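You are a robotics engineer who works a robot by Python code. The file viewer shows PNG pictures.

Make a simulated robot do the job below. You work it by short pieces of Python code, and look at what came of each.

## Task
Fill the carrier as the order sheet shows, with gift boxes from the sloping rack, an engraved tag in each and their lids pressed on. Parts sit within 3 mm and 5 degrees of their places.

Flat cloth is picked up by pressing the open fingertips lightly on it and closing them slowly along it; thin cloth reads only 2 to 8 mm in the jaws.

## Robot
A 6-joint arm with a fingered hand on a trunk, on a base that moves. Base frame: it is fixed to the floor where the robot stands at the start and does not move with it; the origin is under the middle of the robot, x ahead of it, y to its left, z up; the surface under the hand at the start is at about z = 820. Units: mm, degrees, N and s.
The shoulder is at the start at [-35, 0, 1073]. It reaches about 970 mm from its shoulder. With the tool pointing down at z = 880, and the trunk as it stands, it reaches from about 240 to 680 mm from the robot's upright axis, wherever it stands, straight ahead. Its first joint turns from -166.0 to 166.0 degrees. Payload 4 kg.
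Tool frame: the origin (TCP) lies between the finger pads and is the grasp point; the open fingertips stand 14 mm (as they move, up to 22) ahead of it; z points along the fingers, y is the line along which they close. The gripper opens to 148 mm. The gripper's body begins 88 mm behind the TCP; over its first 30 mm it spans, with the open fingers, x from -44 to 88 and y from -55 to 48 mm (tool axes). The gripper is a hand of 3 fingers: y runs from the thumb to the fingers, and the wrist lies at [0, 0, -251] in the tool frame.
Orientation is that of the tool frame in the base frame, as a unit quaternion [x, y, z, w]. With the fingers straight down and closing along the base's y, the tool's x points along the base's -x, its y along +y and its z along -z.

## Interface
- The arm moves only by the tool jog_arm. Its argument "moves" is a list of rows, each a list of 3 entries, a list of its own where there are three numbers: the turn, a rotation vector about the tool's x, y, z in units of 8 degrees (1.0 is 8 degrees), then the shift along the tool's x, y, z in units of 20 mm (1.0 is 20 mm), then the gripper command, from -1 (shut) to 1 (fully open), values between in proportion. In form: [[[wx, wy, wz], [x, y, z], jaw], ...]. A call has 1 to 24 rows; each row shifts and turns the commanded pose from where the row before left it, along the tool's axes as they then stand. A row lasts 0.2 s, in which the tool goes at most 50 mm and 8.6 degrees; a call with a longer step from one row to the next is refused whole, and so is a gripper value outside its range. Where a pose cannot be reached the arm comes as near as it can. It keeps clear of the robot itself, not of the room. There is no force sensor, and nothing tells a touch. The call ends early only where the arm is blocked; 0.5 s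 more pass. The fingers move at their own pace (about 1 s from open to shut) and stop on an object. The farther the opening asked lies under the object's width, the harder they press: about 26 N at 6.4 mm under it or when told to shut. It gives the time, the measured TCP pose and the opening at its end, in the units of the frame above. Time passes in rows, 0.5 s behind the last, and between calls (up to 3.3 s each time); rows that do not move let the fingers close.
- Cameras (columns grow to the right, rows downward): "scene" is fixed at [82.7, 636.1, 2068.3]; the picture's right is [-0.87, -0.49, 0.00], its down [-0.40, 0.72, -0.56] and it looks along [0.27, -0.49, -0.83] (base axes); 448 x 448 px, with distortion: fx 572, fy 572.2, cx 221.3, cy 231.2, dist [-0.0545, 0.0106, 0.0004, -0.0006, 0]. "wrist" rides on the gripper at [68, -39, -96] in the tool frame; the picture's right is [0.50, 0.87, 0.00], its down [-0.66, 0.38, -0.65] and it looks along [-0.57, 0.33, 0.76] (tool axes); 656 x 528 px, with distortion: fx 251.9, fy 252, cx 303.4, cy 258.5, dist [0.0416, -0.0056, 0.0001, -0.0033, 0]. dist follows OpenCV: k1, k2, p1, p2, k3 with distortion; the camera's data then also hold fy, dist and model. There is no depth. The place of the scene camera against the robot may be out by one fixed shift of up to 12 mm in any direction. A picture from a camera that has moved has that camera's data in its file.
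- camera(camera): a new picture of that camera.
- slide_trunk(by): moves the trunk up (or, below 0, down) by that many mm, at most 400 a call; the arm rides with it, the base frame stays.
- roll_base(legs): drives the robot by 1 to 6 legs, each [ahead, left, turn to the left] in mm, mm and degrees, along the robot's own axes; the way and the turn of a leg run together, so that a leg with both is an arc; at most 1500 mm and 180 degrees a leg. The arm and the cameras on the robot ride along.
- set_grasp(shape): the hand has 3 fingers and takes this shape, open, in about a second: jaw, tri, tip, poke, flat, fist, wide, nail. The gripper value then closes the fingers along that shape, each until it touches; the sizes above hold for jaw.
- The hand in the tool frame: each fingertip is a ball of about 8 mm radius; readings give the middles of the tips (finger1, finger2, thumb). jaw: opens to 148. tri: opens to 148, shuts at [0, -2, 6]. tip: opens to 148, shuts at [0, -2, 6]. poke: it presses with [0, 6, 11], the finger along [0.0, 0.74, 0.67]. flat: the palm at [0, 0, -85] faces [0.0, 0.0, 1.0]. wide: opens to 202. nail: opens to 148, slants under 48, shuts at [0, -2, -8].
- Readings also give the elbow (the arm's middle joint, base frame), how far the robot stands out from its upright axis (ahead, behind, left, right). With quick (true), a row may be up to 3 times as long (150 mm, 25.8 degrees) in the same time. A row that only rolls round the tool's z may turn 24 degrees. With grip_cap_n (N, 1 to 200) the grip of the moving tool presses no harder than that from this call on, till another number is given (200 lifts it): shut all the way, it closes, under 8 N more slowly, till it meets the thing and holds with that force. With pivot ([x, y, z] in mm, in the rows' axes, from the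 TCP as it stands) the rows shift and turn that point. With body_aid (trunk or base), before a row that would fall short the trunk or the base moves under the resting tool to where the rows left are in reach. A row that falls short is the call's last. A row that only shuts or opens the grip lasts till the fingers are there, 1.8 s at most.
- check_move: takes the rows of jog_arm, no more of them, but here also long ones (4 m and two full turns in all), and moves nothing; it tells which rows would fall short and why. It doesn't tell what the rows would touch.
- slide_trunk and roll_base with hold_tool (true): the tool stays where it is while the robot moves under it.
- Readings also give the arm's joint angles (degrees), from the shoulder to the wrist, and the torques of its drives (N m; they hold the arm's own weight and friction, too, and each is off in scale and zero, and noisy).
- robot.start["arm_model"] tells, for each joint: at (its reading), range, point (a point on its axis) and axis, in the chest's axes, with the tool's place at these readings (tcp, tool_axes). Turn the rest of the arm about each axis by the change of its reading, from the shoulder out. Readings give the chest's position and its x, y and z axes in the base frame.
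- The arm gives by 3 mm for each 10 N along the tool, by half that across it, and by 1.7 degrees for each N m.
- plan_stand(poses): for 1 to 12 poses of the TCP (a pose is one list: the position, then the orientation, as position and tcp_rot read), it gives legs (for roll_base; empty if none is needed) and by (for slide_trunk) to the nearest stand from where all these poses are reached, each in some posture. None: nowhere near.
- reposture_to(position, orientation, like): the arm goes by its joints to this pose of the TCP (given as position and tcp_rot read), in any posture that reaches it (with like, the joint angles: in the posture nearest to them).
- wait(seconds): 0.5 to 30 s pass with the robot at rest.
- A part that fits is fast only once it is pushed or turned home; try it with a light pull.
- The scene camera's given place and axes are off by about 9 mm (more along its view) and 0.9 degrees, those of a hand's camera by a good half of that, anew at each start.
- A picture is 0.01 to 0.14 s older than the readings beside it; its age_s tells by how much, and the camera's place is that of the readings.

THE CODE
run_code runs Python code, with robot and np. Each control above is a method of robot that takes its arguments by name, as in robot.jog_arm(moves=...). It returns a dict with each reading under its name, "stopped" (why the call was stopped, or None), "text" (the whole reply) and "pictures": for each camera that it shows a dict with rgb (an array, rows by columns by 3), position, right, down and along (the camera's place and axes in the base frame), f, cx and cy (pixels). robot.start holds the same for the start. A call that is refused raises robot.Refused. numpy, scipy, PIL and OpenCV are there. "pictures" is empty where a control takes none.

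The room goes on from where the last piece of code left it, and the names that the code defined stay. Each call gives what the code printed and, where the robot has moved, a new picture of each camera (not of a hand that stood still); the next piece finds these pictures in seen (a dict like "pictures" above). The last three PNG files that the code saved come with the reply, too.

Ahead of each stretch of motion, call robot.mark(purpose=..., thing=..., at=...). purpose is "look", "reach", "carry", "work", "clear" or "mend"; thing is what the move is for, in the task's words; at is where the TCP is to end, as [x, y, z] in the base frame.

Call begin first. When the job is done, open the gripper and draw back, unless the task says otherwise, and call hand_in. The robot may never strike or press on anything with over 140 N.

Request:
begin()

```text
The code runs in /workdir/runs/start0.
t: 0.0
position: [229.4, -256.8, 1078.2]
tcp_rot: [0.0, 1.0, 0.001, 0.0]
grip_width: 148.0
shape: jaw
fingertips: [[71.3, 40.8, 6.4], [-71.4, 40.8, 4.7], [-0.1, -81.9, 5.2]]
joint angles: [50.0, -6.0, 0.0, 115.3, 8.2, 64.7, -143.1]
joint torques: [0.94, -8.43, 0.03, -6.78, 0.02, 0.01, 0.01]
elbow: [27.2, -1.5, 1443.5]
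trunk travel left (down, up): [-225.0, 92.0]
robot x, y, heading: [-1.5, -0.1, 0.0]
stands out: [312.0, 302.0, 356.0, 349.0]
chest position: [-63.9, 0.3, 1078.1]
chest axes: [[0.9857, 0.0, -0.1686], [0.0, 1.0, 0.0], [0.1686, 0.0, 0.9857]]
at 0 s; pictures: scene, wrist
```

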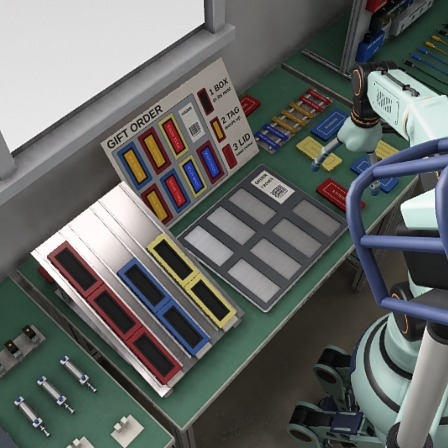

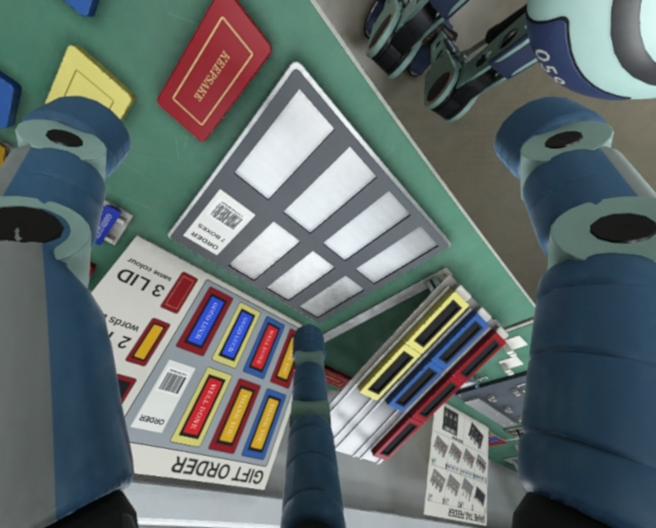

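```python
import numpy as np, cv2, json
from PIL import Image
S=robot.start
print({k:(v if k not in('pictures','text') else None) for k,v in S.items()})
for k,p in S['pictures'].items():
    print(k,{a:(b if a!='rgb' else b.shape) for a,b in p.items()})
def up(rgb,name,box=None,s=3):
    im=Image.fromarray(rgb)
    if box: im=im.crop(box)
    im=im.resize((int(im.width*s),int(im.height*s)),Image.BICUBIC); im.save(name)
up(S['pictures']['scene']['rgb'],'a.png',(90,40,300,240),5)
up(S['pictures']['scene']['rgb'],'b.png',(220,60,420,240),5)
up(S['pictures']['wrist']['rgb'],'c.png',(70,180,350,500),4)
```

```text
{'stopped': None, 'text': None, 't': 0.0, 'position': [229.4, -256.8, 1078.2], 'tcp_rot': [0.0, 1.0, 0.001, 0.0], 'grip_width': 148.0, 'shape': 'jaw', 'fingertips': [[71.3, 40.8, 6.4], [-71.4, 40.8, 4.7], [-0.1, -81.9, 5.2]], 'joint angles': [50.0, -6.0, 0.0, 115.3, 8.2, 64.7, -143.1], 'joint torques': [0.94, -8.43, 0.03, -6.78, 0.02, 0.01, 0.01], 'elbow': [27.2, -1.5, 1443.5], 'trunk travel left (down, up)': [-225.0, 92.0], 'robot x, y, heading': [-1.5, -0.1, 0.0], 'stands out': [312.0, 302.0, 356.0, 349.0], 'chest position': [-63.9, 0.3, 1078.1], 'chest axes': [[0.9857, 0.0, -0.1686], [0.0, 1.0, 0.0], [0.1686, 0.0, 0.9857]], 'pictures': None, 'arm_model': {'at': [49.96, -5.98, 0.0, 115.27, 8.22, 64.65, -143.09], 'range': [[-164.0, 164.0], [-84.0, 118.0], [0.0, 0.0], [2.0, 147.0], [-164.0, 164.0], [-115.0, 115.0], [-172.0, 172.0]], 'point': [[30.0, 0.0, -167.5], [30.0, 0.0, 0.0], [22.5, 9.0, 111.7], [29.2, 0.9, 376.3], [104.5, -88.6, 375.7], [247.2, -258.4, 298.0], [259.0, -258.4, 229.1]], 'axis': [[0.0, 0.0, -1.0], [0.7656, 0.6433, 0.0], [0.0, 0.0, 0.0], [0.7656, 0.6433, 0.0], [0.6072, -0.7226, -0.3303], [0.7881, 0.6006, 0.1349], [0.1687, -0.0001, -0.9857]], 'slides':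 [False, False, False, False, False, False, False], 'tcp': [289.5, -258.5, 51.0], 'tool_axes': [[-0.9857, -0.0001, -0.1687], [0.0, 1.0, -0.0001], [0.1687, -0.0001, -0.9857]]}}
scene {'position': array([  82.7,  636.1, 2068.3]), 'right': array([-0.8743, -0.4854,  0.    ]), 'down': array([-0.4021,  0.7241, -0.5603]), 'along': array([ 0.272 , -0.4899, -0.8283]), 'f': 572.0, 'cx': 221.3, 'cy': 231.2, 'fy': 572.2, 'dist': array([-0.0545,  0.0106,  0.0004, -0.0006,  0.    ]), 'model': 'radial', 'age_s': 0.051, 'rgb': (448, 448, 3)}
wrist {'position': array([ 160.3, -297.4, 1175. ]), 'right': array([-0.5011,  0.8654, -0.0012]), 'down': array([0.6539, 0.3796, 0.6544]), 'along': array([ 0.5668,  0.3272, -0.7561]), 'f': 251.9, 'cx': 303.4, 'cy': 258.5, 'fy': 252.0, 'dist': array([ 0.0416, -0.0056,  0.0001, -0.0033,  0.    ]), 'model': 'radial', 'age_s': 0.028, 'rgb': (528, 656, 3)}
at 0 s; pictures: a.png, b.png, c.png
```

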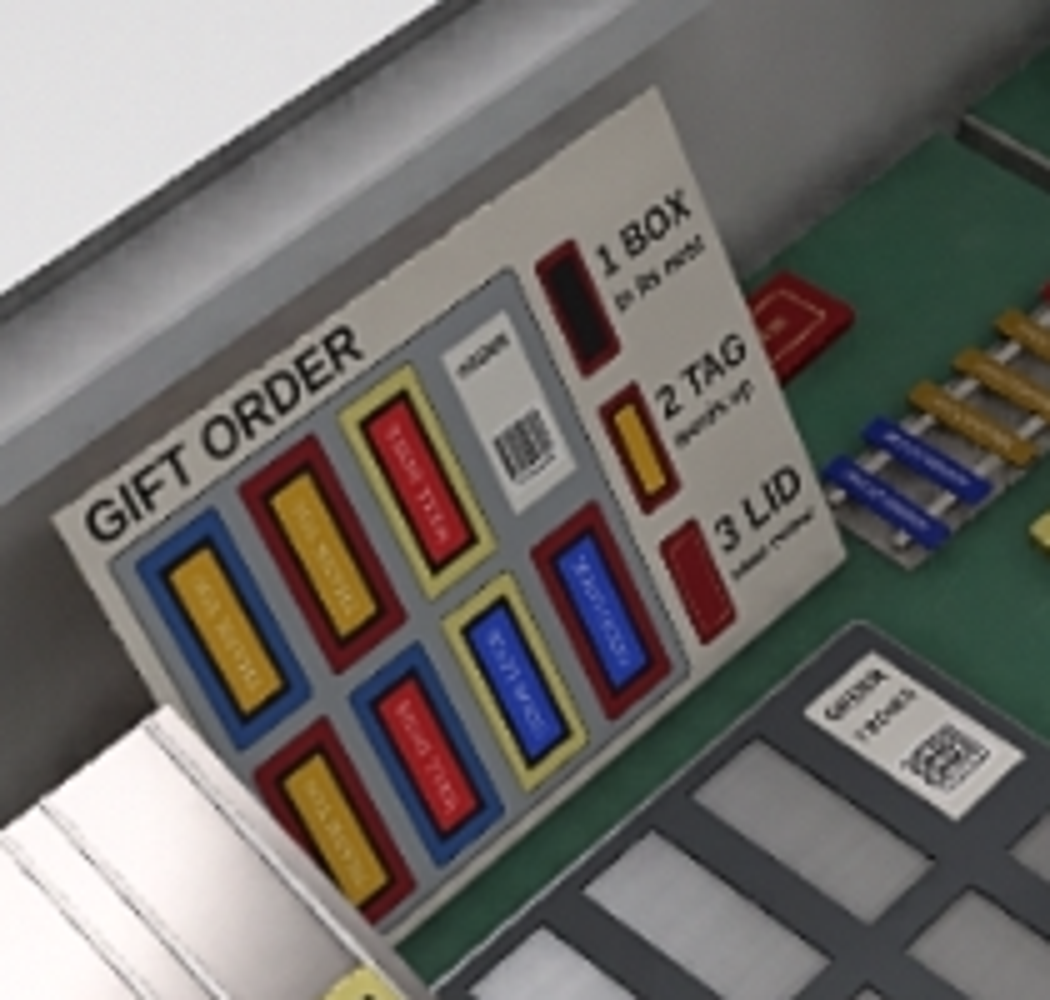

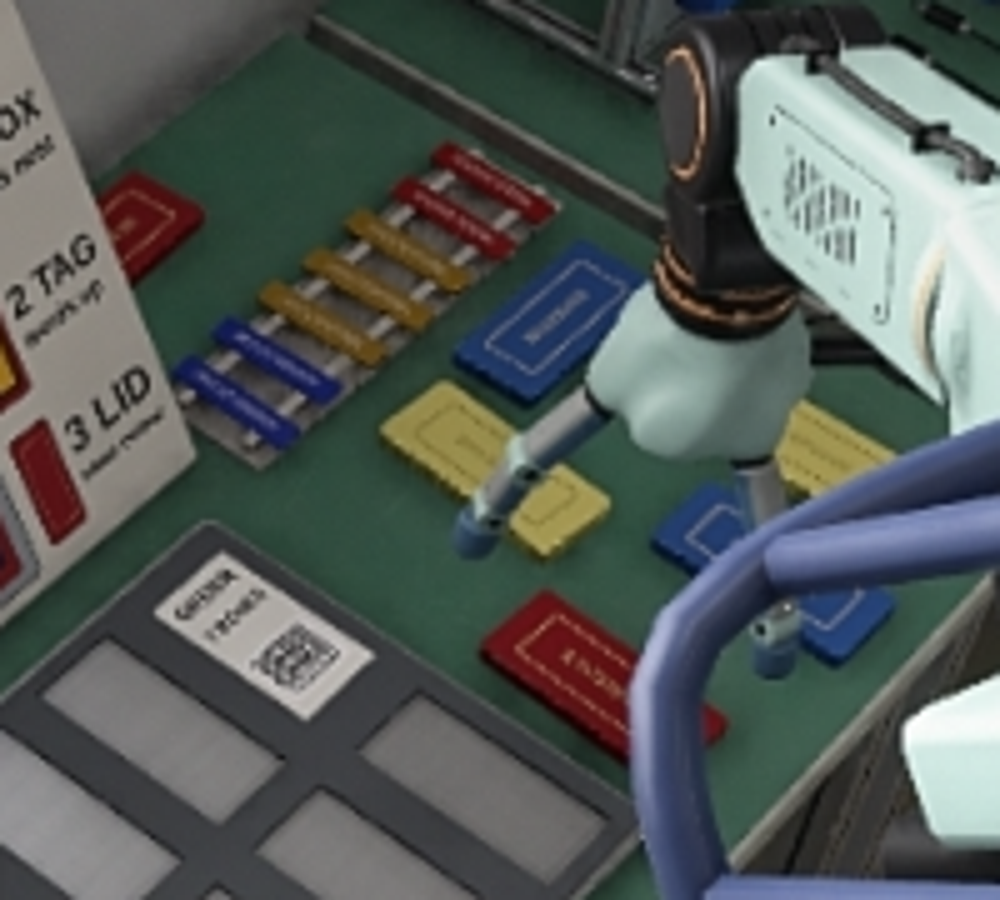

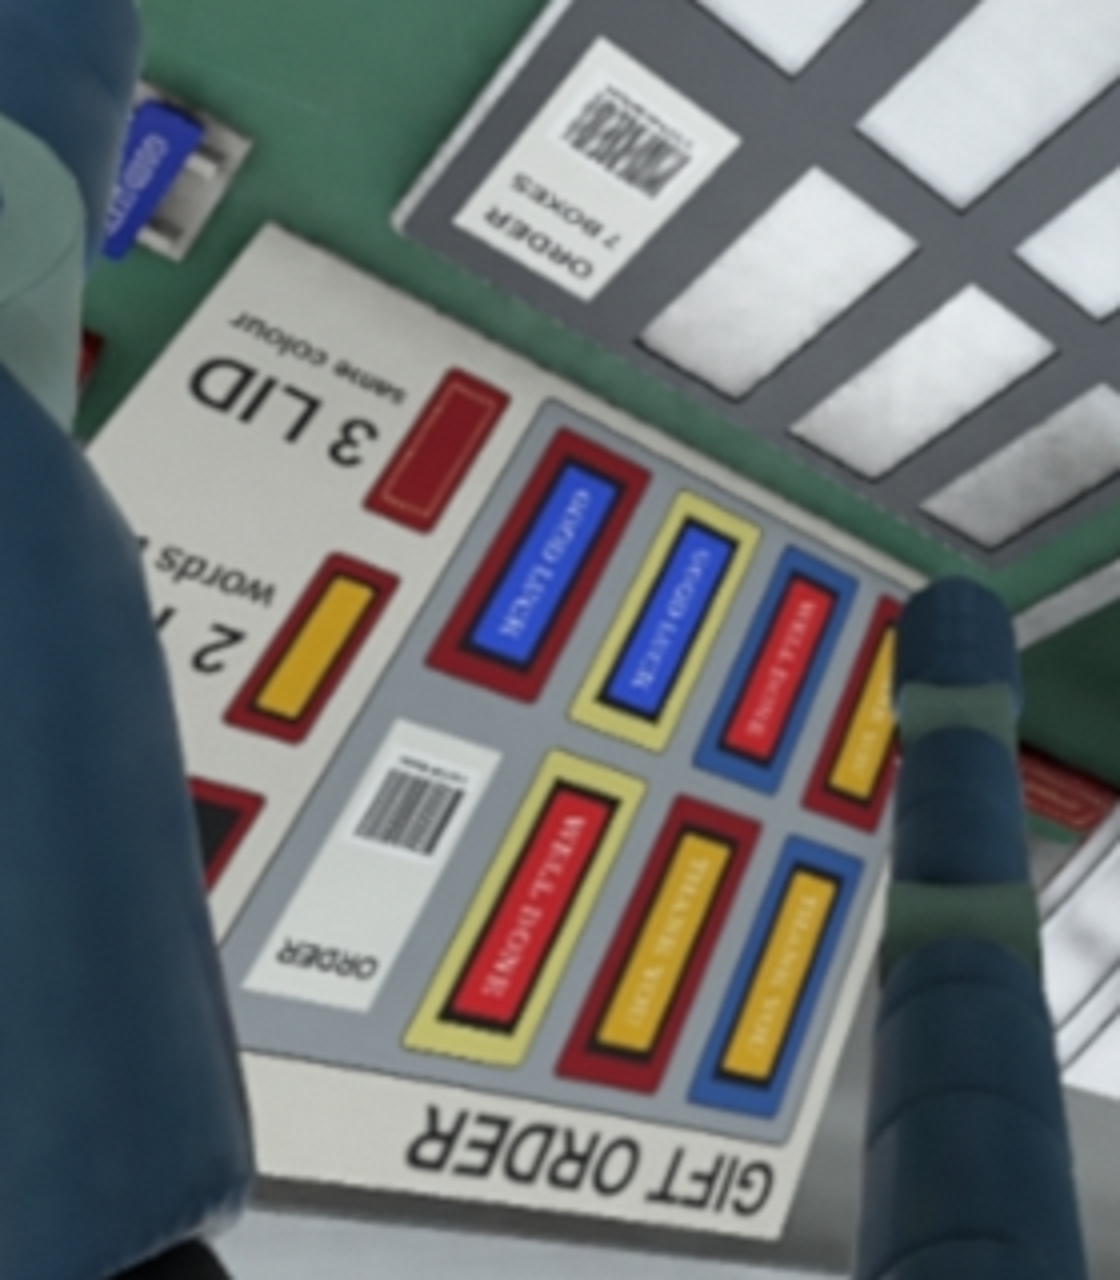

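```python
from scipy.spatial.transform import Rotation as Rot
def K_of(p): return np.array([[p['f'],0,p['cx']],[0,p.get('fy',p['f']),p['cy']],[0,0,1.]])
def Rc(p): 
    M=np.array([p['right'],p['down'],p['along']],float); U,_,Vt=np.linalg.svd(M); return U@Vt
def proj(p,P):
    P=np.atleast_2d(np.array(P,float)); c=(P-p['position'])@Rc(p).T
    x=c[:,0]/c[:,2]; y=c[:,1]/c[:,2]; k1,k2,p1,p2,k3=p['dist']; r2=x*x+y*y
    d=1+k1*r2+k2*r2*r2+k3*r2**3
    xd=x*d+2*p1*x*y+p2*(r2+2*x*x); yd=y*d+p1*(r2+2*y*y)+2*p2*x*y
    uv=np.c_[p['f']*xd+p['cx'],p['fy']*yd+p['cy']]
    uv[(c[:,2]<=1)|(r2>4.5)]=-1e4
    return uv
def ray(p,uv):
    uv=np.atleast_2d(np.array(uv,float))
    n=cv2.undistortPointsIter(uv[:,None,:],K_of(p),np.array(p['dist'],float),None,None,(3,50,1e-9))[:,0,:]
    d=np.c_[n,np.ones(len(n))]@Rc(p); return d/np.linalg.norm(d,axis=1)[:,None]
def onz(p,uv,z):
    d=ray(p,uv); t=(z-p['position'][2])/d[:,2]; return p['position']+d*t[:,None]
def tri(obs):
    A=np.zeros((3,3));b=np.zeros(3)
    for p,uv in obs:
        d=ray(p,uv)[0]; M=np.eye(3)-np.outer(d,d); A+=M; b+=M@p['position']
    X=np.linalg.solve(A,b); return X,[np.round(proj(p,X)[0]-uv,1) for p,uv in obs]
def ortho(p,z,x0,x1,y0,y1,s=2,name=None,grid=50):
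    xs=np.arange(x1,x0,-1/s); ys=np.arange(y1,y0,-1/s)
    X,Y=np.meshgrid(xs,ys,indexing='ij'); P=np.c_[X.ravel(),Y.ravel(),np.full(X.size,z)]
    uv=proj(p,P).astype(np.float32)
    im=cv2.remap(p['rgb'],uv[:,0].reshape(X.shape),uv[:,1].reshape(X.shape),cv2.INTER_CUBIC)
    if name:
        o=im.copy()
        if grid:
            for x in np.arange(np.ceil(x0/grid)*grid,x1,grid):
                r=int(round((x1-x)*s)); o[r:r+1,::3]=(255,255,0); cv2.putText(o,str(int(x)),(2,r-2),0,0.4,(255,255,255),1)
            for y in np.arange(np.ceil(y0/grid)*grid,y1,grid):
                c=int(round((y1-y)*s)); o[::3,c:c+1]=(255,255,0); cv2.putText(o,str(int(y)),(c+2,12),0,0.4,(255,255,255),1)
        Image.fromarray(o).save(name)
    return im
sc0=S['pictures']['scene']; w0=S['pictures']['wrist']
ortho(sc0,820,150,900,-650,650,1.2,'a.png')
ortho(w0,820,150,900,-650,650,1.2,'b.png')
up(sc0['rgb'],'c.png',(10,170,260,420),4.4)
```

```text
at 0 s; pictures: a.png, b.png, c.png
```

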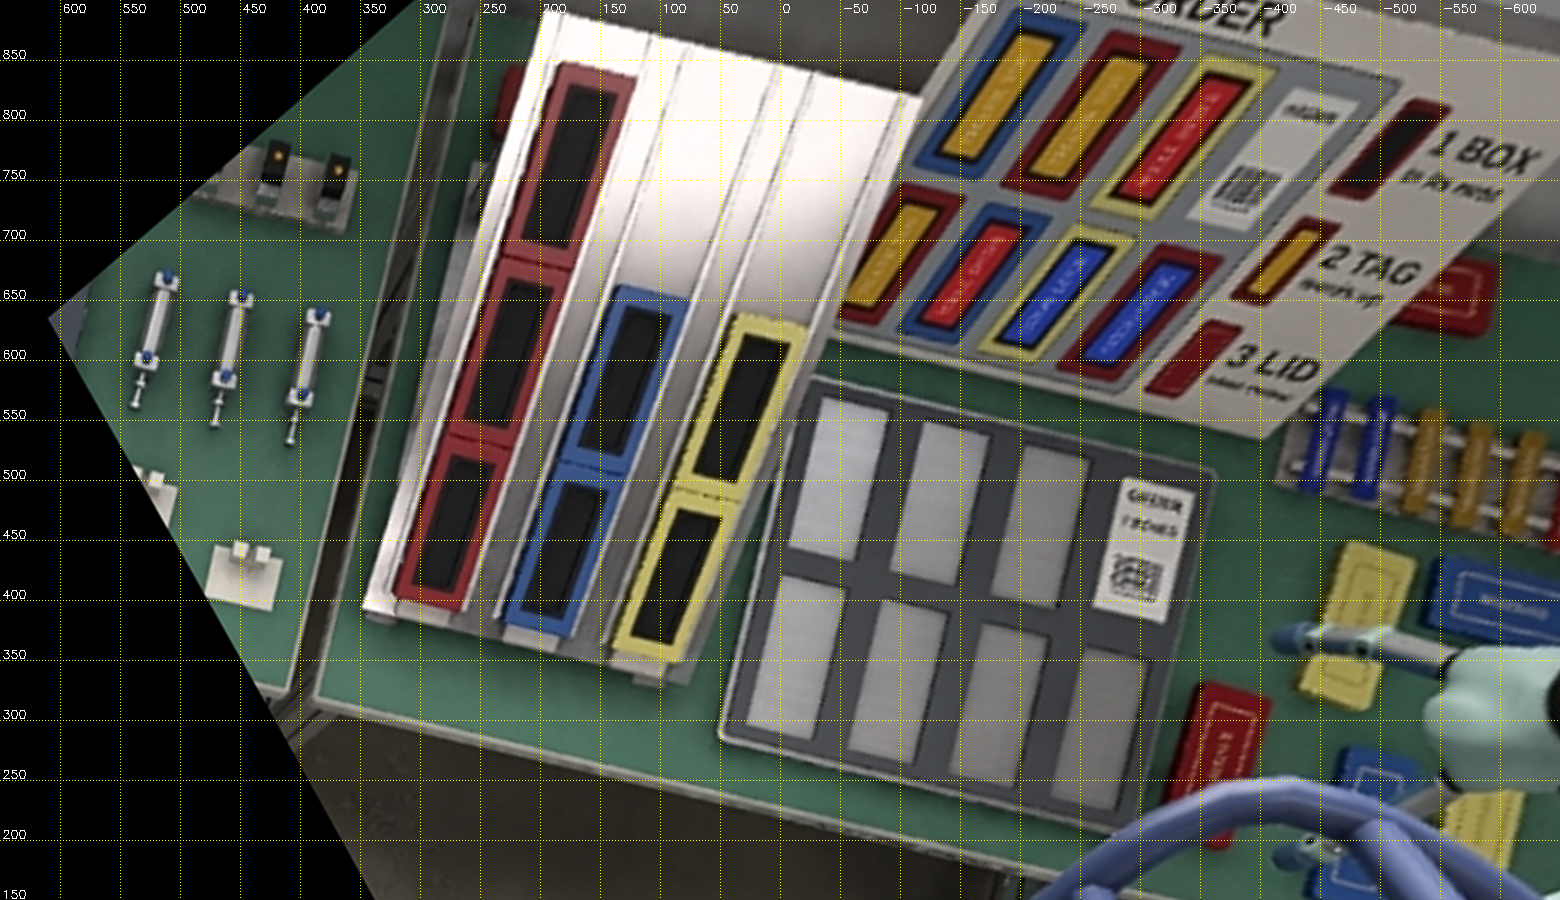

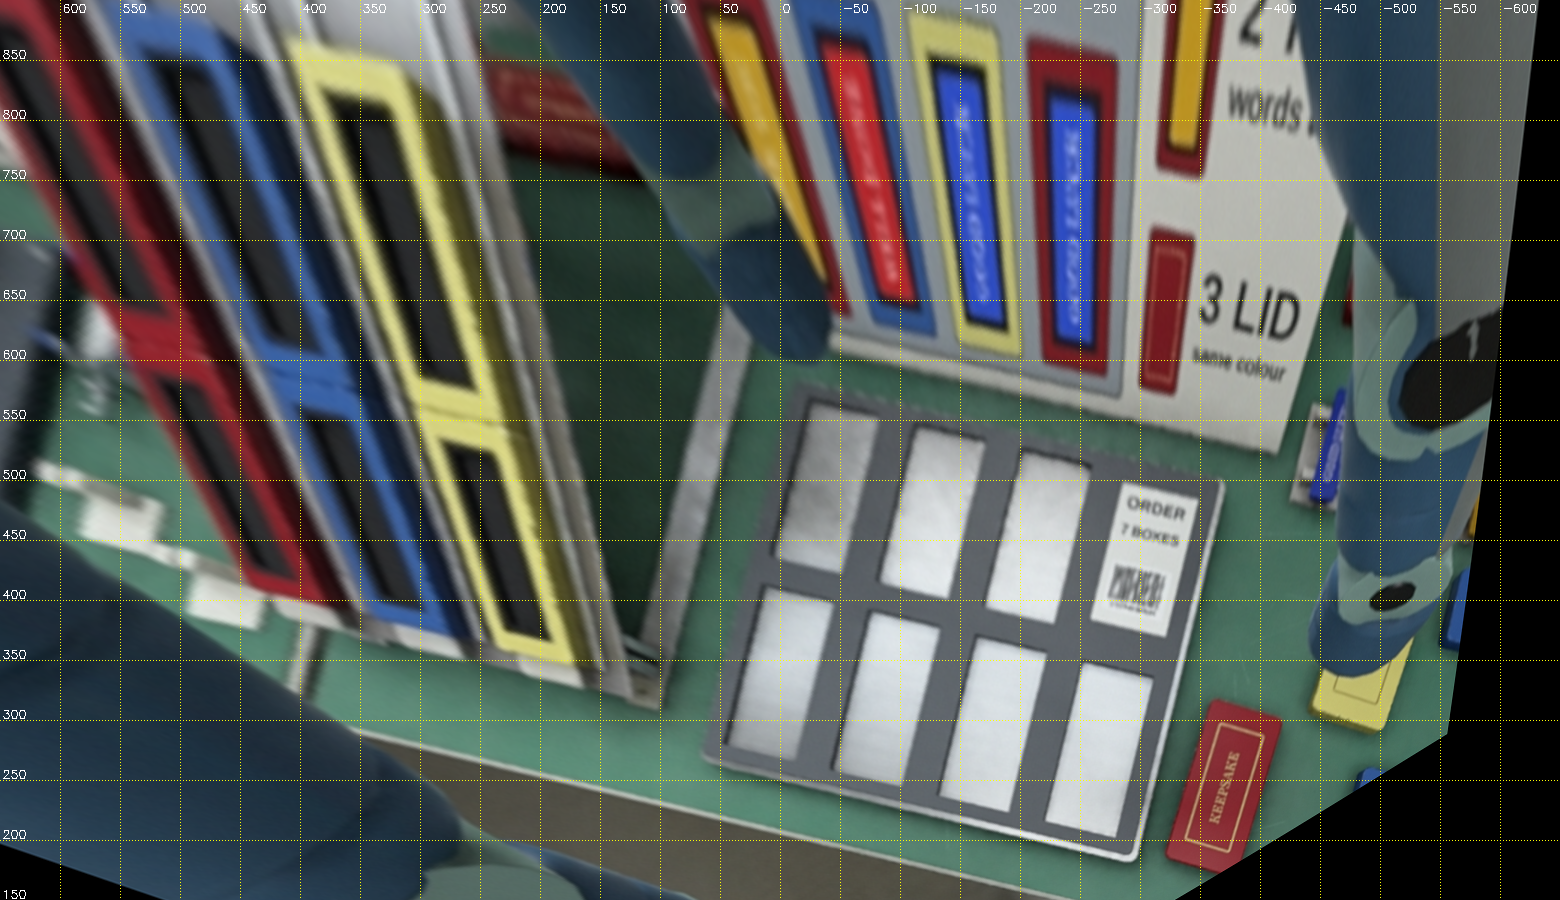

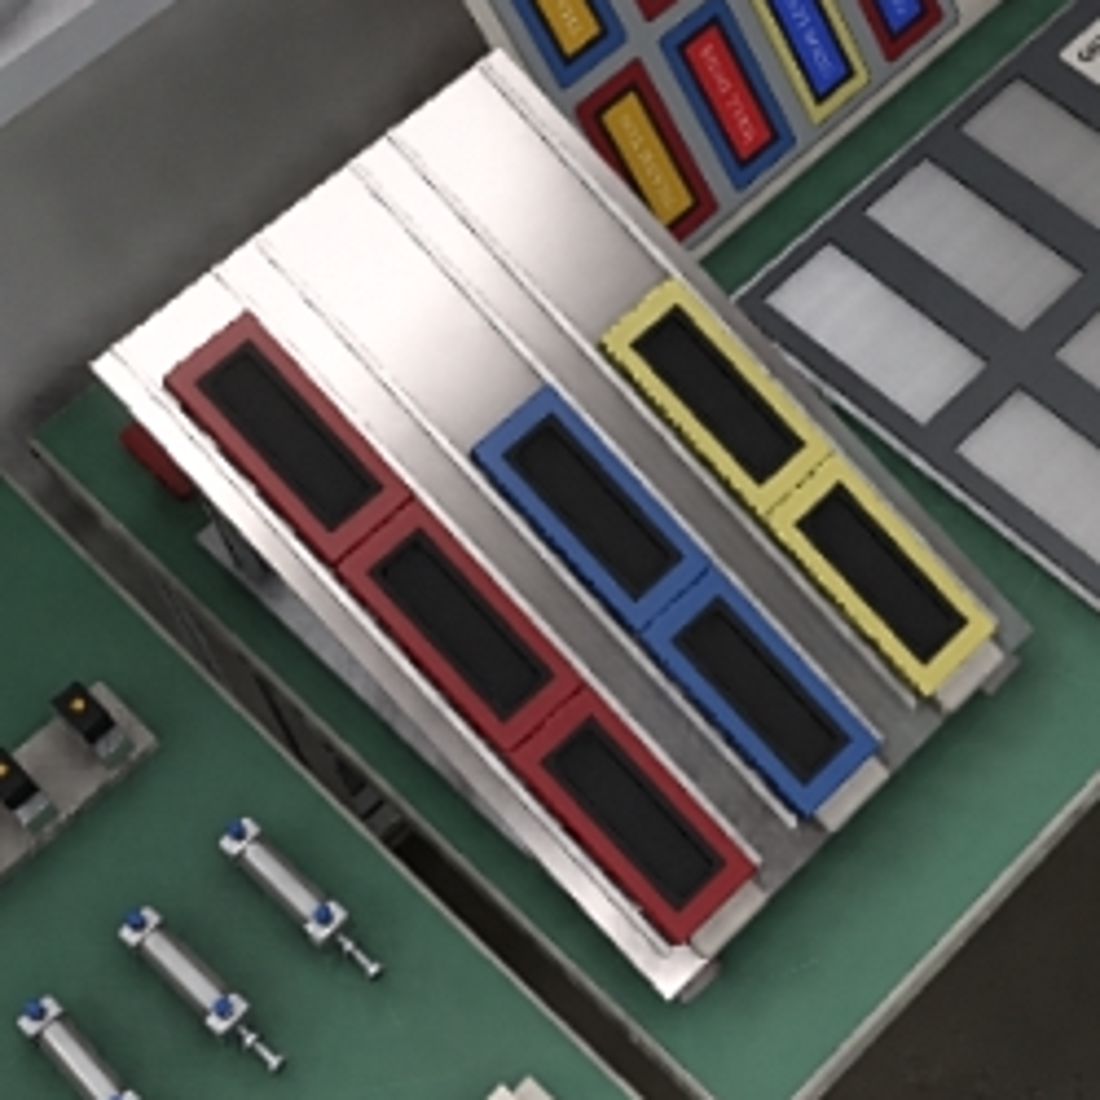

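```python
ortho(sc0,820,0,800,-950,-250,1.6,'a.png')
up(sc0['rgb'],'b.png',(300,60,448,260),6)
up(w0['rgb'],'c.png',(280,240,560,500),4)
```

```text
at 0 s; pictures: a.png, b.png, c.png
```

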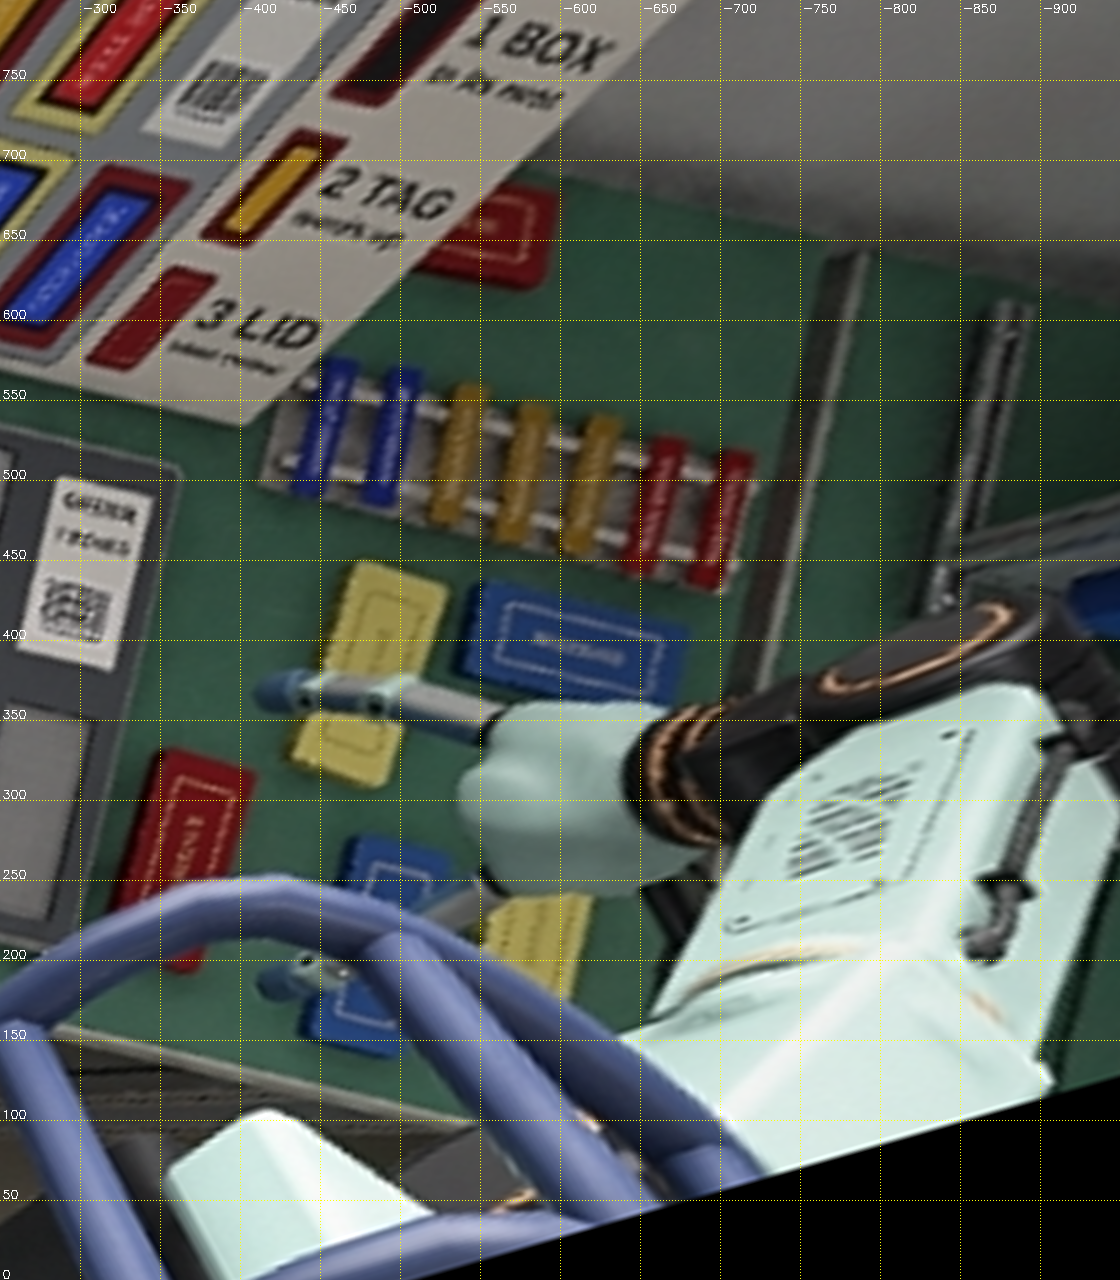

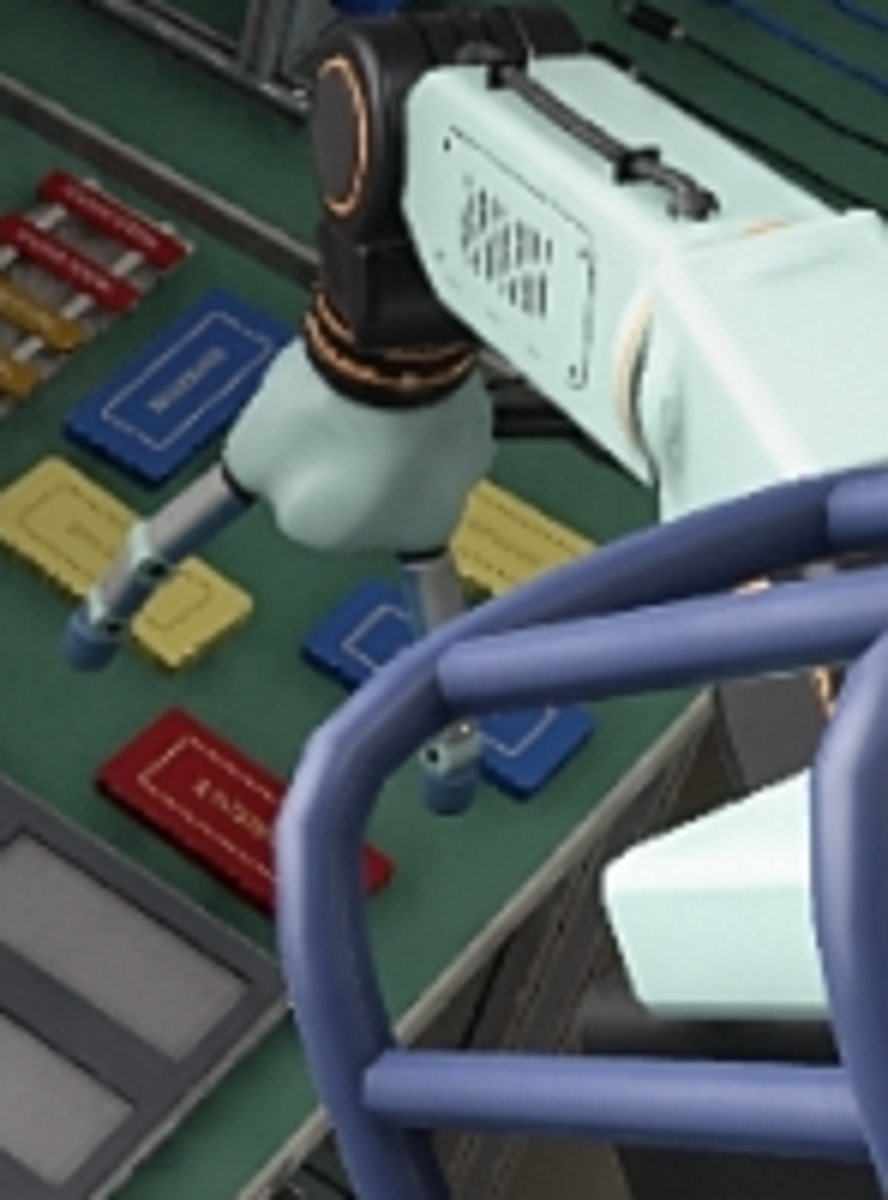

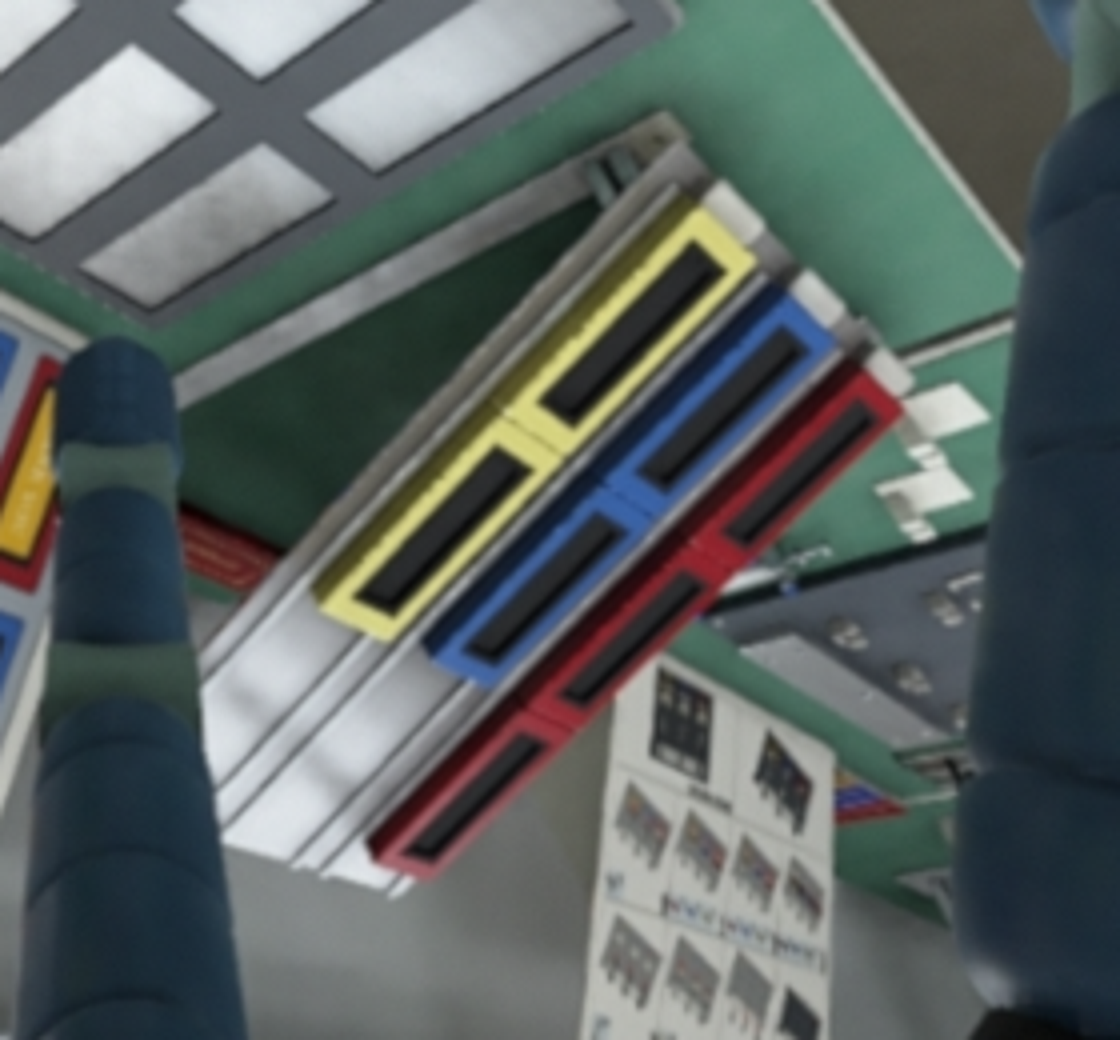

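```python
def sC(x,y): return np.array([10+x/4.4-0.5,170+y/4.4-0.5])
def wC(x,y): return np.array([280+x/4-0.5,240+y/4-0.5])
pts={'rack top left':(sC(92,365),wC(392,897)),
'red top R':(sC(247,312),wC(385,860)),'red top L':(sC(165,380),wC(425,880)),
'blue top R':(sC(548,387),wC(440,662)),'blue top L':(sC(473,450),wC(482,687)),
'yel top R':(sC(675,280),wC(325,610)),'yel top L':(sC(603,340),wC(385,640)),
'yel low R':(sC(996,628),wC(704,208)),'yel low L':(sC(928,695),wC(756,262)),
'blue low R':(sC(880,745),wC(790,292)),'blue low L':(sC(808,815),wC(838,338)),
'red low R':(sC(757,870),wC(865,368)),'red low L':(sC(683,942),wC(905,408)),
'nestFL far L':(sC(765,300),wC(150,308)),'nestFL near R':(sC(985,368),wC(262,143)),'nestFL near L':(sC(925,425),wC(333,200)),
}
th=np.radians(-12.5); U=np.array([np.cos(th),np.sin(th),0]); V=np.array([-np.sin(th),np.cos(th),0])
for k,(a,b) in pts.items():
    X,e=tri([(sc0,a),(w0,b)]); print(k,X.round(1),'uv',round(X@U,1),round(X@V,1),e)
print(onz(sc0,[sC(120,435),sC(185,498),sC(197,540),sC(1030,630),sC(30,440)],822).round())
```

```text
rack top left [ 761.7  265.8 1022.8] uv 686.1 424.3 [array([-0.2, -0.6]), array([ 0.4, -0.5])]
red top R [ 707.2  208.4 1024.6] uv 645.3 356.5 [array([0.6, 1.8]), array([-1.2,  1.5])]
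red top L [ 722.7  256.2 1023.2] uv 650.2 406.6 [array([0. , 0.1]), array([-0. ,  0.1])]
blue top R [575.3 148.1 973.1] uv 529.7 269.1 [array([0.7, 1.5]), array([-1.3,  1.3])]
blue top L [590.7 195.  970.8] uv 534.5 318.2 [array([0.3, 0.7]), array([-0.6,  0.6])]
yel top R [556.2  59.1 971.2] uv 530.2 178.1 [array([0.4, 0.9]), array([-0.8,  0.8])]
yel top L [569.3 108.3 970.8] uv 532.3 229.0 [array([0.3, 0.8]), array([-0.6,  0.7])]
yel low R [329.  110.7 869.5] uv 297.2 179.3 [array([2.7, 2.4]), array([-3.6,  3.1])]
yel low L [341.5 161.7 870.4] uv 298.5 231.8 [array([2.6, 2.4]), array([-3.4,  2.9])]
blue low R [349.4 197.4 869.1] uv 298.4 268.3 [array([2.8, 2.5]), array([-3.5,  2.9])]
blue low L [361.3 248.4 870.6] uv 299.0 320.7 [array([3. , 2.8]), array([-3.7,  2.9])]
red low R [370.1 285.  869.9] uv 299.6 358.4 [array([2.6, 2.5]), array([-3.1,  2.4])]
red low L [382.  334.6 871.6] uv 300.5 409.3 [array([2.7, 2.6]), array([-3.1,  2.4])]
nestFL far L [564.  -31.  824.8] uv 557.4 91.9 [array([0.6, 1.3]), array([-1.2,  1.1])]
nestFL near R [426.6 -53.1 823.3] uv 427.9 40.4 [array([1.2, 1.6]), array([-1.9,  1.9])]
nestFL near L [ 4.375e+02 -6.000e-01  8.279e+02] uv 427.3 94.1 [array([1.1, 1.5]), array([-1.6,  1.6])]
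[[845. 225. 822.]
 [786. 239. 822.]
 [764. 257. 822.]
 [330.  79. 822.]
 [889. 253. 822.]]
at 0 s; pictures: none, as the robot has not moved
```

```python
from scipy.spatial.transform import Slerp
Z=np.array([0,0,1.])
def T(u,v,z): return U*u+V*v+Z*z
def toT(P): P=np.array(P); return np.stack([P@U,P@V,P@Z],-1)
def ori(yaw=0,tilt=0,roll=0):
    # yaw about z from the table's axes; tilt: fingers lean away from the robot; roll about the tool's x
    a=np.radians(tilt); x=-U*np.cos(a)-Z*np.sin(a); z=U*np.sin(a)-Z*np.cos(a)
    return Rot.from_euler('z',yaw,degrees=True)*Rot.from_matrix(np.c_[x,V,z])*Rot.from_euler('x',roll,degrees=True)
class St: pass
st=St(); st.p=np.array(S['position']); st.R=Rot.from_quat(S['tcp_rot']); st.g=148.; st.last=S
def jv(w): return float(np.clip(w/74-1,-1,1))
def rows_of(poses,p=None,R=None):
    p=st.p if p is None else p; R=st.R if R is None else R; rows=[]
    for q,Q,g in poses:
        rows.append([((R.inv()*Q).as_rotvec(degrees=True)/8).tolist(),(R.inv().apply(q-p)/20).tolist(),jv(g)]); p,R=q,Q
    return rows
def path(wps,v=45,w=7.5,blend=40,acc=16,vend=None,p=None,R=None,g=None):
    # wps: (pos,Rot,opening[,speed on the leg to it]); rounded corners, ramped speed; returns a pose per row
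    p=st.p if p is None else p; R=st.R if R is None else R; g=st.g if g is None else g
    Ps=[np.array(p,float)]+[np.array(x[0],float) for x in wps]; Rs=[R]+[x[1] for x in wps]; Gs=[g]+[x[2] for x in wps]
    Vs=[x[3] if len(x)>3 else v for x in wps]
    L=[max(np.linalg.norm(Ps[i+1]-Ps[i]),np.degrees((Rs[i].inv()*Rs[i+1]).magnitude())*1.5,1e-3) for i in range(len(wps))]
    s=np.r_[0,np.cumsum(L)]; ss=np.linspace(0,s[-1],max(200,int(s[-1]*2)))
    seg=np.clip(np.searchsorted(s,ss,'right')-1,0,len(L)-1)
    sl=Slerp(s,Rot.concatenate(Rs)); Q=sl(ss).as_quat()
    for i in range(1,len(Q)):
        if Q[i]@Q[i-1]<0: Q[i]=-Q[i]
    X=np.c_[np.array([np.interp(ss,s,np.array(Ps)[:,k]) for k in range(3)]).T,Q]; X0=X.copy()
    at=lambda t: np.array([np.interp(t,ss,X0[:,k]) for k in range(7)])
    for i in range(1,len(s)-1):
        b=min(blend,L[i-1]*0.45,L[i]*0.45); m=(ss>s[i]-b)&(ss<s[i]+b); t=((ss[m]-s[i]+b)/(2*b))[:,None]
        X[m]=(1-t)**2*at(s[i]-b)+2*t*(1-t)*at(s[i])+t*t*at(s[i]+b)
    RR=Rot.from_quat(X[:,3:]); dl=np.linalg.norm(np.diff(X[:,:3],axis=0),axis=1); da=np.degrees((RR[:-1].inv()*RR[1:]).magnitude())
    ds=np.diff(ss); vm=np.minimum(np.array(Vs)[seg[:-1]]*ds/np.maximum(dl,1e-9),w*ds/np.maximum(da,1e-9)); vm=np.minimum(vm,60)
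    vv=vm.copy(); vv[0]=min(vv[0],6); vv[-1]=min(vv[-1],vend or 4)
    for i in range(1,len(vv)): vv[i]=min(vv[i],np.sqrt(vv[i-1]**2+2*acc*ds[i]))
    for i in range(len(vv)-2,-1,-1): vv[i]=min(vv[i],np.sqrt(vv[i+1]**2+2*acc*ds[i]))
    tt=np.r_[0,np.cumsum(ds/vv)]; n=max(1,int(np.ceil(tt[-1]))); out=[]
    for t in np.linspace(0,tt[-1],n+1)[1:]:
        x=np.array([np.interp(t,tt,X[:,k]) for k in range(7)]); out.append((x[:3],Rot.from_quat(x[3:]),float(np.interp(np.interp(t,tt,ss),s,Gs))))
    return out
LOG=[]
def note(r):
    st.last=r; st.mp=np.array(r['position']); st.mR=Rot.from_quat(r['tcp_rot'])
def show(r):
    print('t',r['t'],'stop',r['stopped'],'uvz',toT(r['position']).round(1),'err',(st.mp-st.p).round(1),(st.mR*st.R.inv()).as_rotvec(degrees=True).round(2),'w',r['grip_width'],'tips',r['fingertips'],'q',r['joint angles'],'tq',r['joint torques'])
def run(poses,quiet=False,**kw):
    r=None
    for i in range(0,len(poses),24):
        ch=poses[i:i+24]; r=robot.jog_arm(moves=rows_of(ch),**kw); st.p,st.R,st.g=ch[-1]; note(r)
        if r['stopped']:
            print('STOPPED',r['text']); show(r); st.p,st.R=st.mp,st.mR; raise RuntimeError('stopped')
    if not quiet: show(r)
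    return r
def go(wps,quiet=False,kw={},**k): return run(path(wps,**k),quiet,**kw)
def chk(wps):
    return robot.check_move(moves=rows_of([(np.array(x[0],float),x[1],x[2]) for x in wps]))['text']
PIC=[]
def snap(tag=''):
    r=robot.camera(camera='wrist'); p=r['pictures']['wrist']
    if 'position' in r: note(r)
    p=dict(p); p['tp']=st.mp.copy(); p['tR']=st.mR; p['tips']=np.array(st.last['fingertips']); p['tag']=tag; p['cp']=st.p.copy(); p['cR']=st.R; p['base']=st.last['robot x, y, heading']; PIC.append(p); return p
note(S); p=snap('start'); print(robot.camera(camera='wrist').keys())
print(chk([(T(380,40,1060),ori(0,12),90),(T(435,216,1030),ori(0,24),90),(T(475,216,938),ori(0,24),90),(T(590,394,990),ori(0,24),90),(T(354,394,890),ori(0,24),90),(T(495,79,840),ori(),90),(T(340,79,840),ori(),90),(T(340,-176,840),ori(),90),(T(495,-90,840),ori(),90)]))
```

```text
dict_keys(['stopped', 'text', 'taken', 'pictures'])
every row is in reach
fingertips at the last pose, as now bent (base frame): [[404.0, -142.0, 835.0], [542.0, -172.0, 835.0], [446.0, -277.0, 835.0]]
at 0 s; pictures: scene, wrist
```

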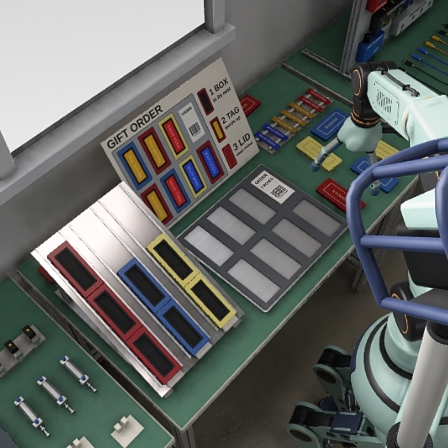

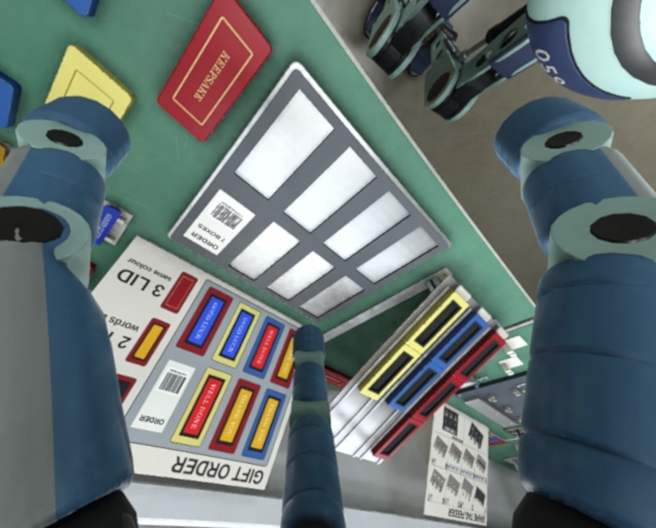

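```python
robot.mark(purpose='reach',thing='yellow gift box on the sloping rack',at=T(475,216,938).round().tolist())
r=go([(T(370,0,1045),ori(0,10),105)])
p=snap('over carrier')
up(p['rgb'],'a.png',None,2)
```

```text
t 2.1 stop None uvz [ 370.2   -1.5 1047.2] err [-0.1 -1.5  2.2] [-0.15  0.2  -0.08] w 97.1 tips [[45.3, 26.0, 5.9], [-44.6, 26.6, 5.5], [-0.1, -56.2, 5.6]] q [13.0, -8.0, 0.0, 120.8, 2.7, 47.8, -91.9] tq [0.43, -8.84, 0.02, -6.28, 0.08, -0.31, -0.01]
at 2 s; pictures: scene, wrist, a.png
```

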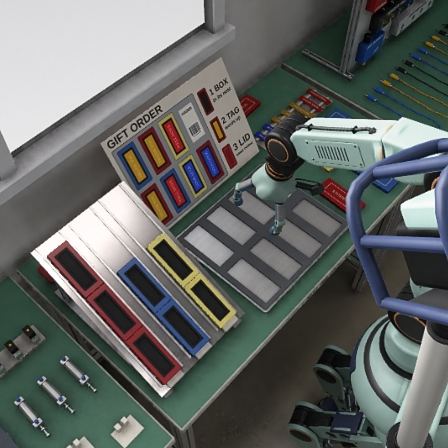

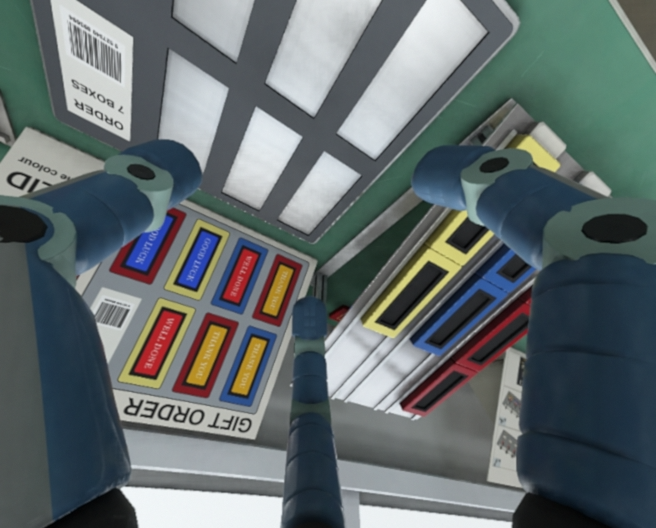

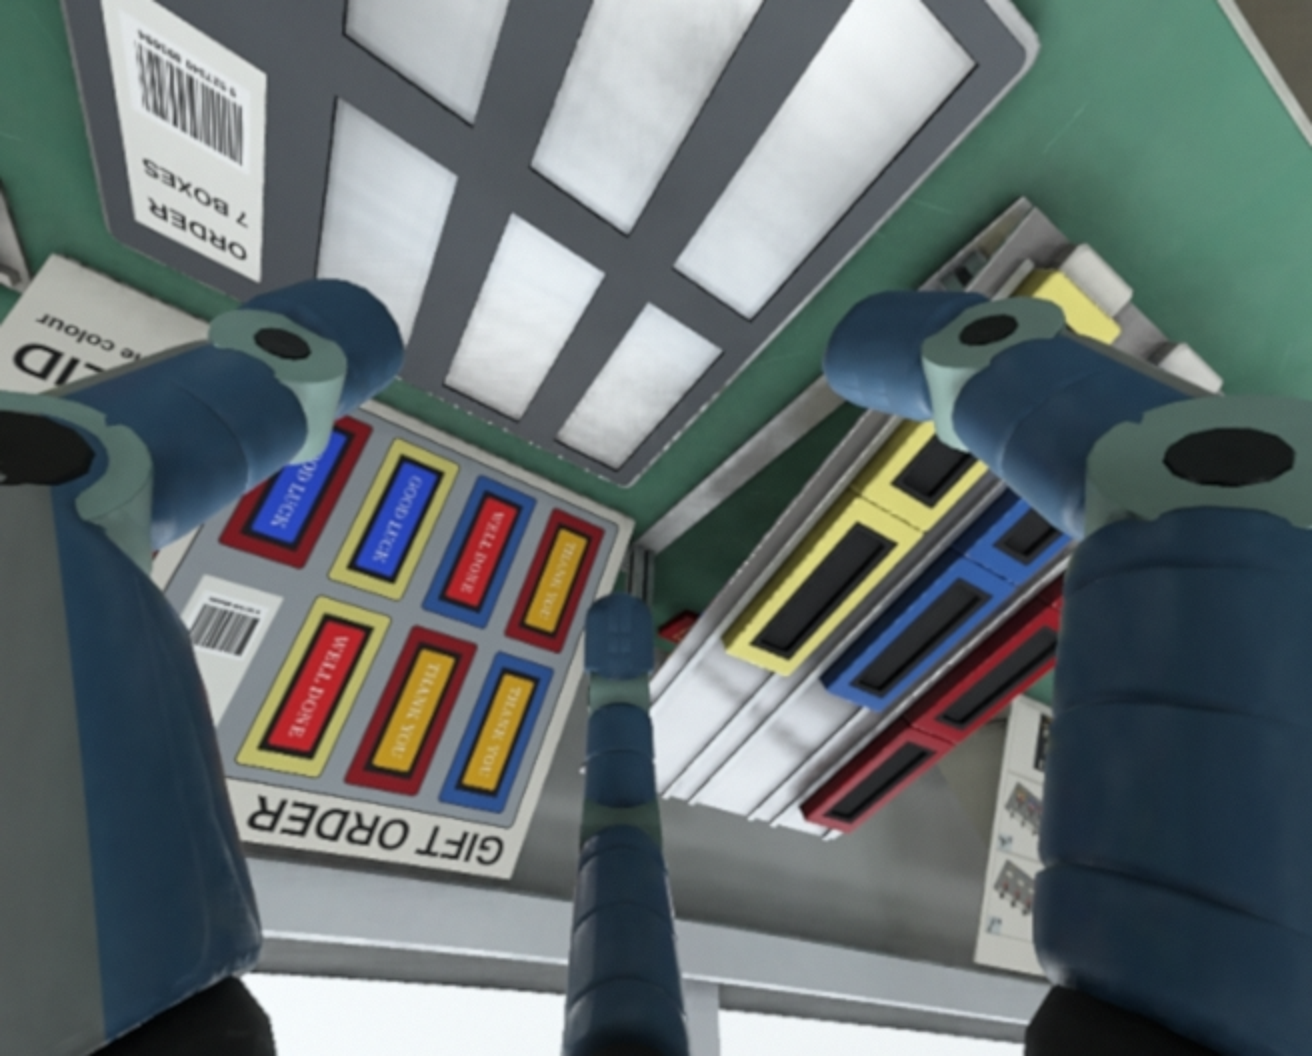

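```python
r=go([(T(438,214,1024),ori(0,24),105)])
p=snap('hover y2')
up(p['rgb'],'a.png',None,2)
```

```text
t 4.4 stop None uvz [ 437.5  212.2 1023.8] err [-0.8 -1.6 -0.2] [-0.28 -0.01 -0.  ] w 102.4 tips [[51.9, 30.9, 5.5], [-51.3, 29.7, 6.1], [-0.2, -60.0, 5.6]] q [-20.0, 5.1, 0.0, 111.8, -27.5, 36.3, -38.4] tq [-0.74, -11.97, 0.08, -6.32, -0.19, -0.3, 0.04]
at 4 s; pictures: scene, wrist, a.png
```

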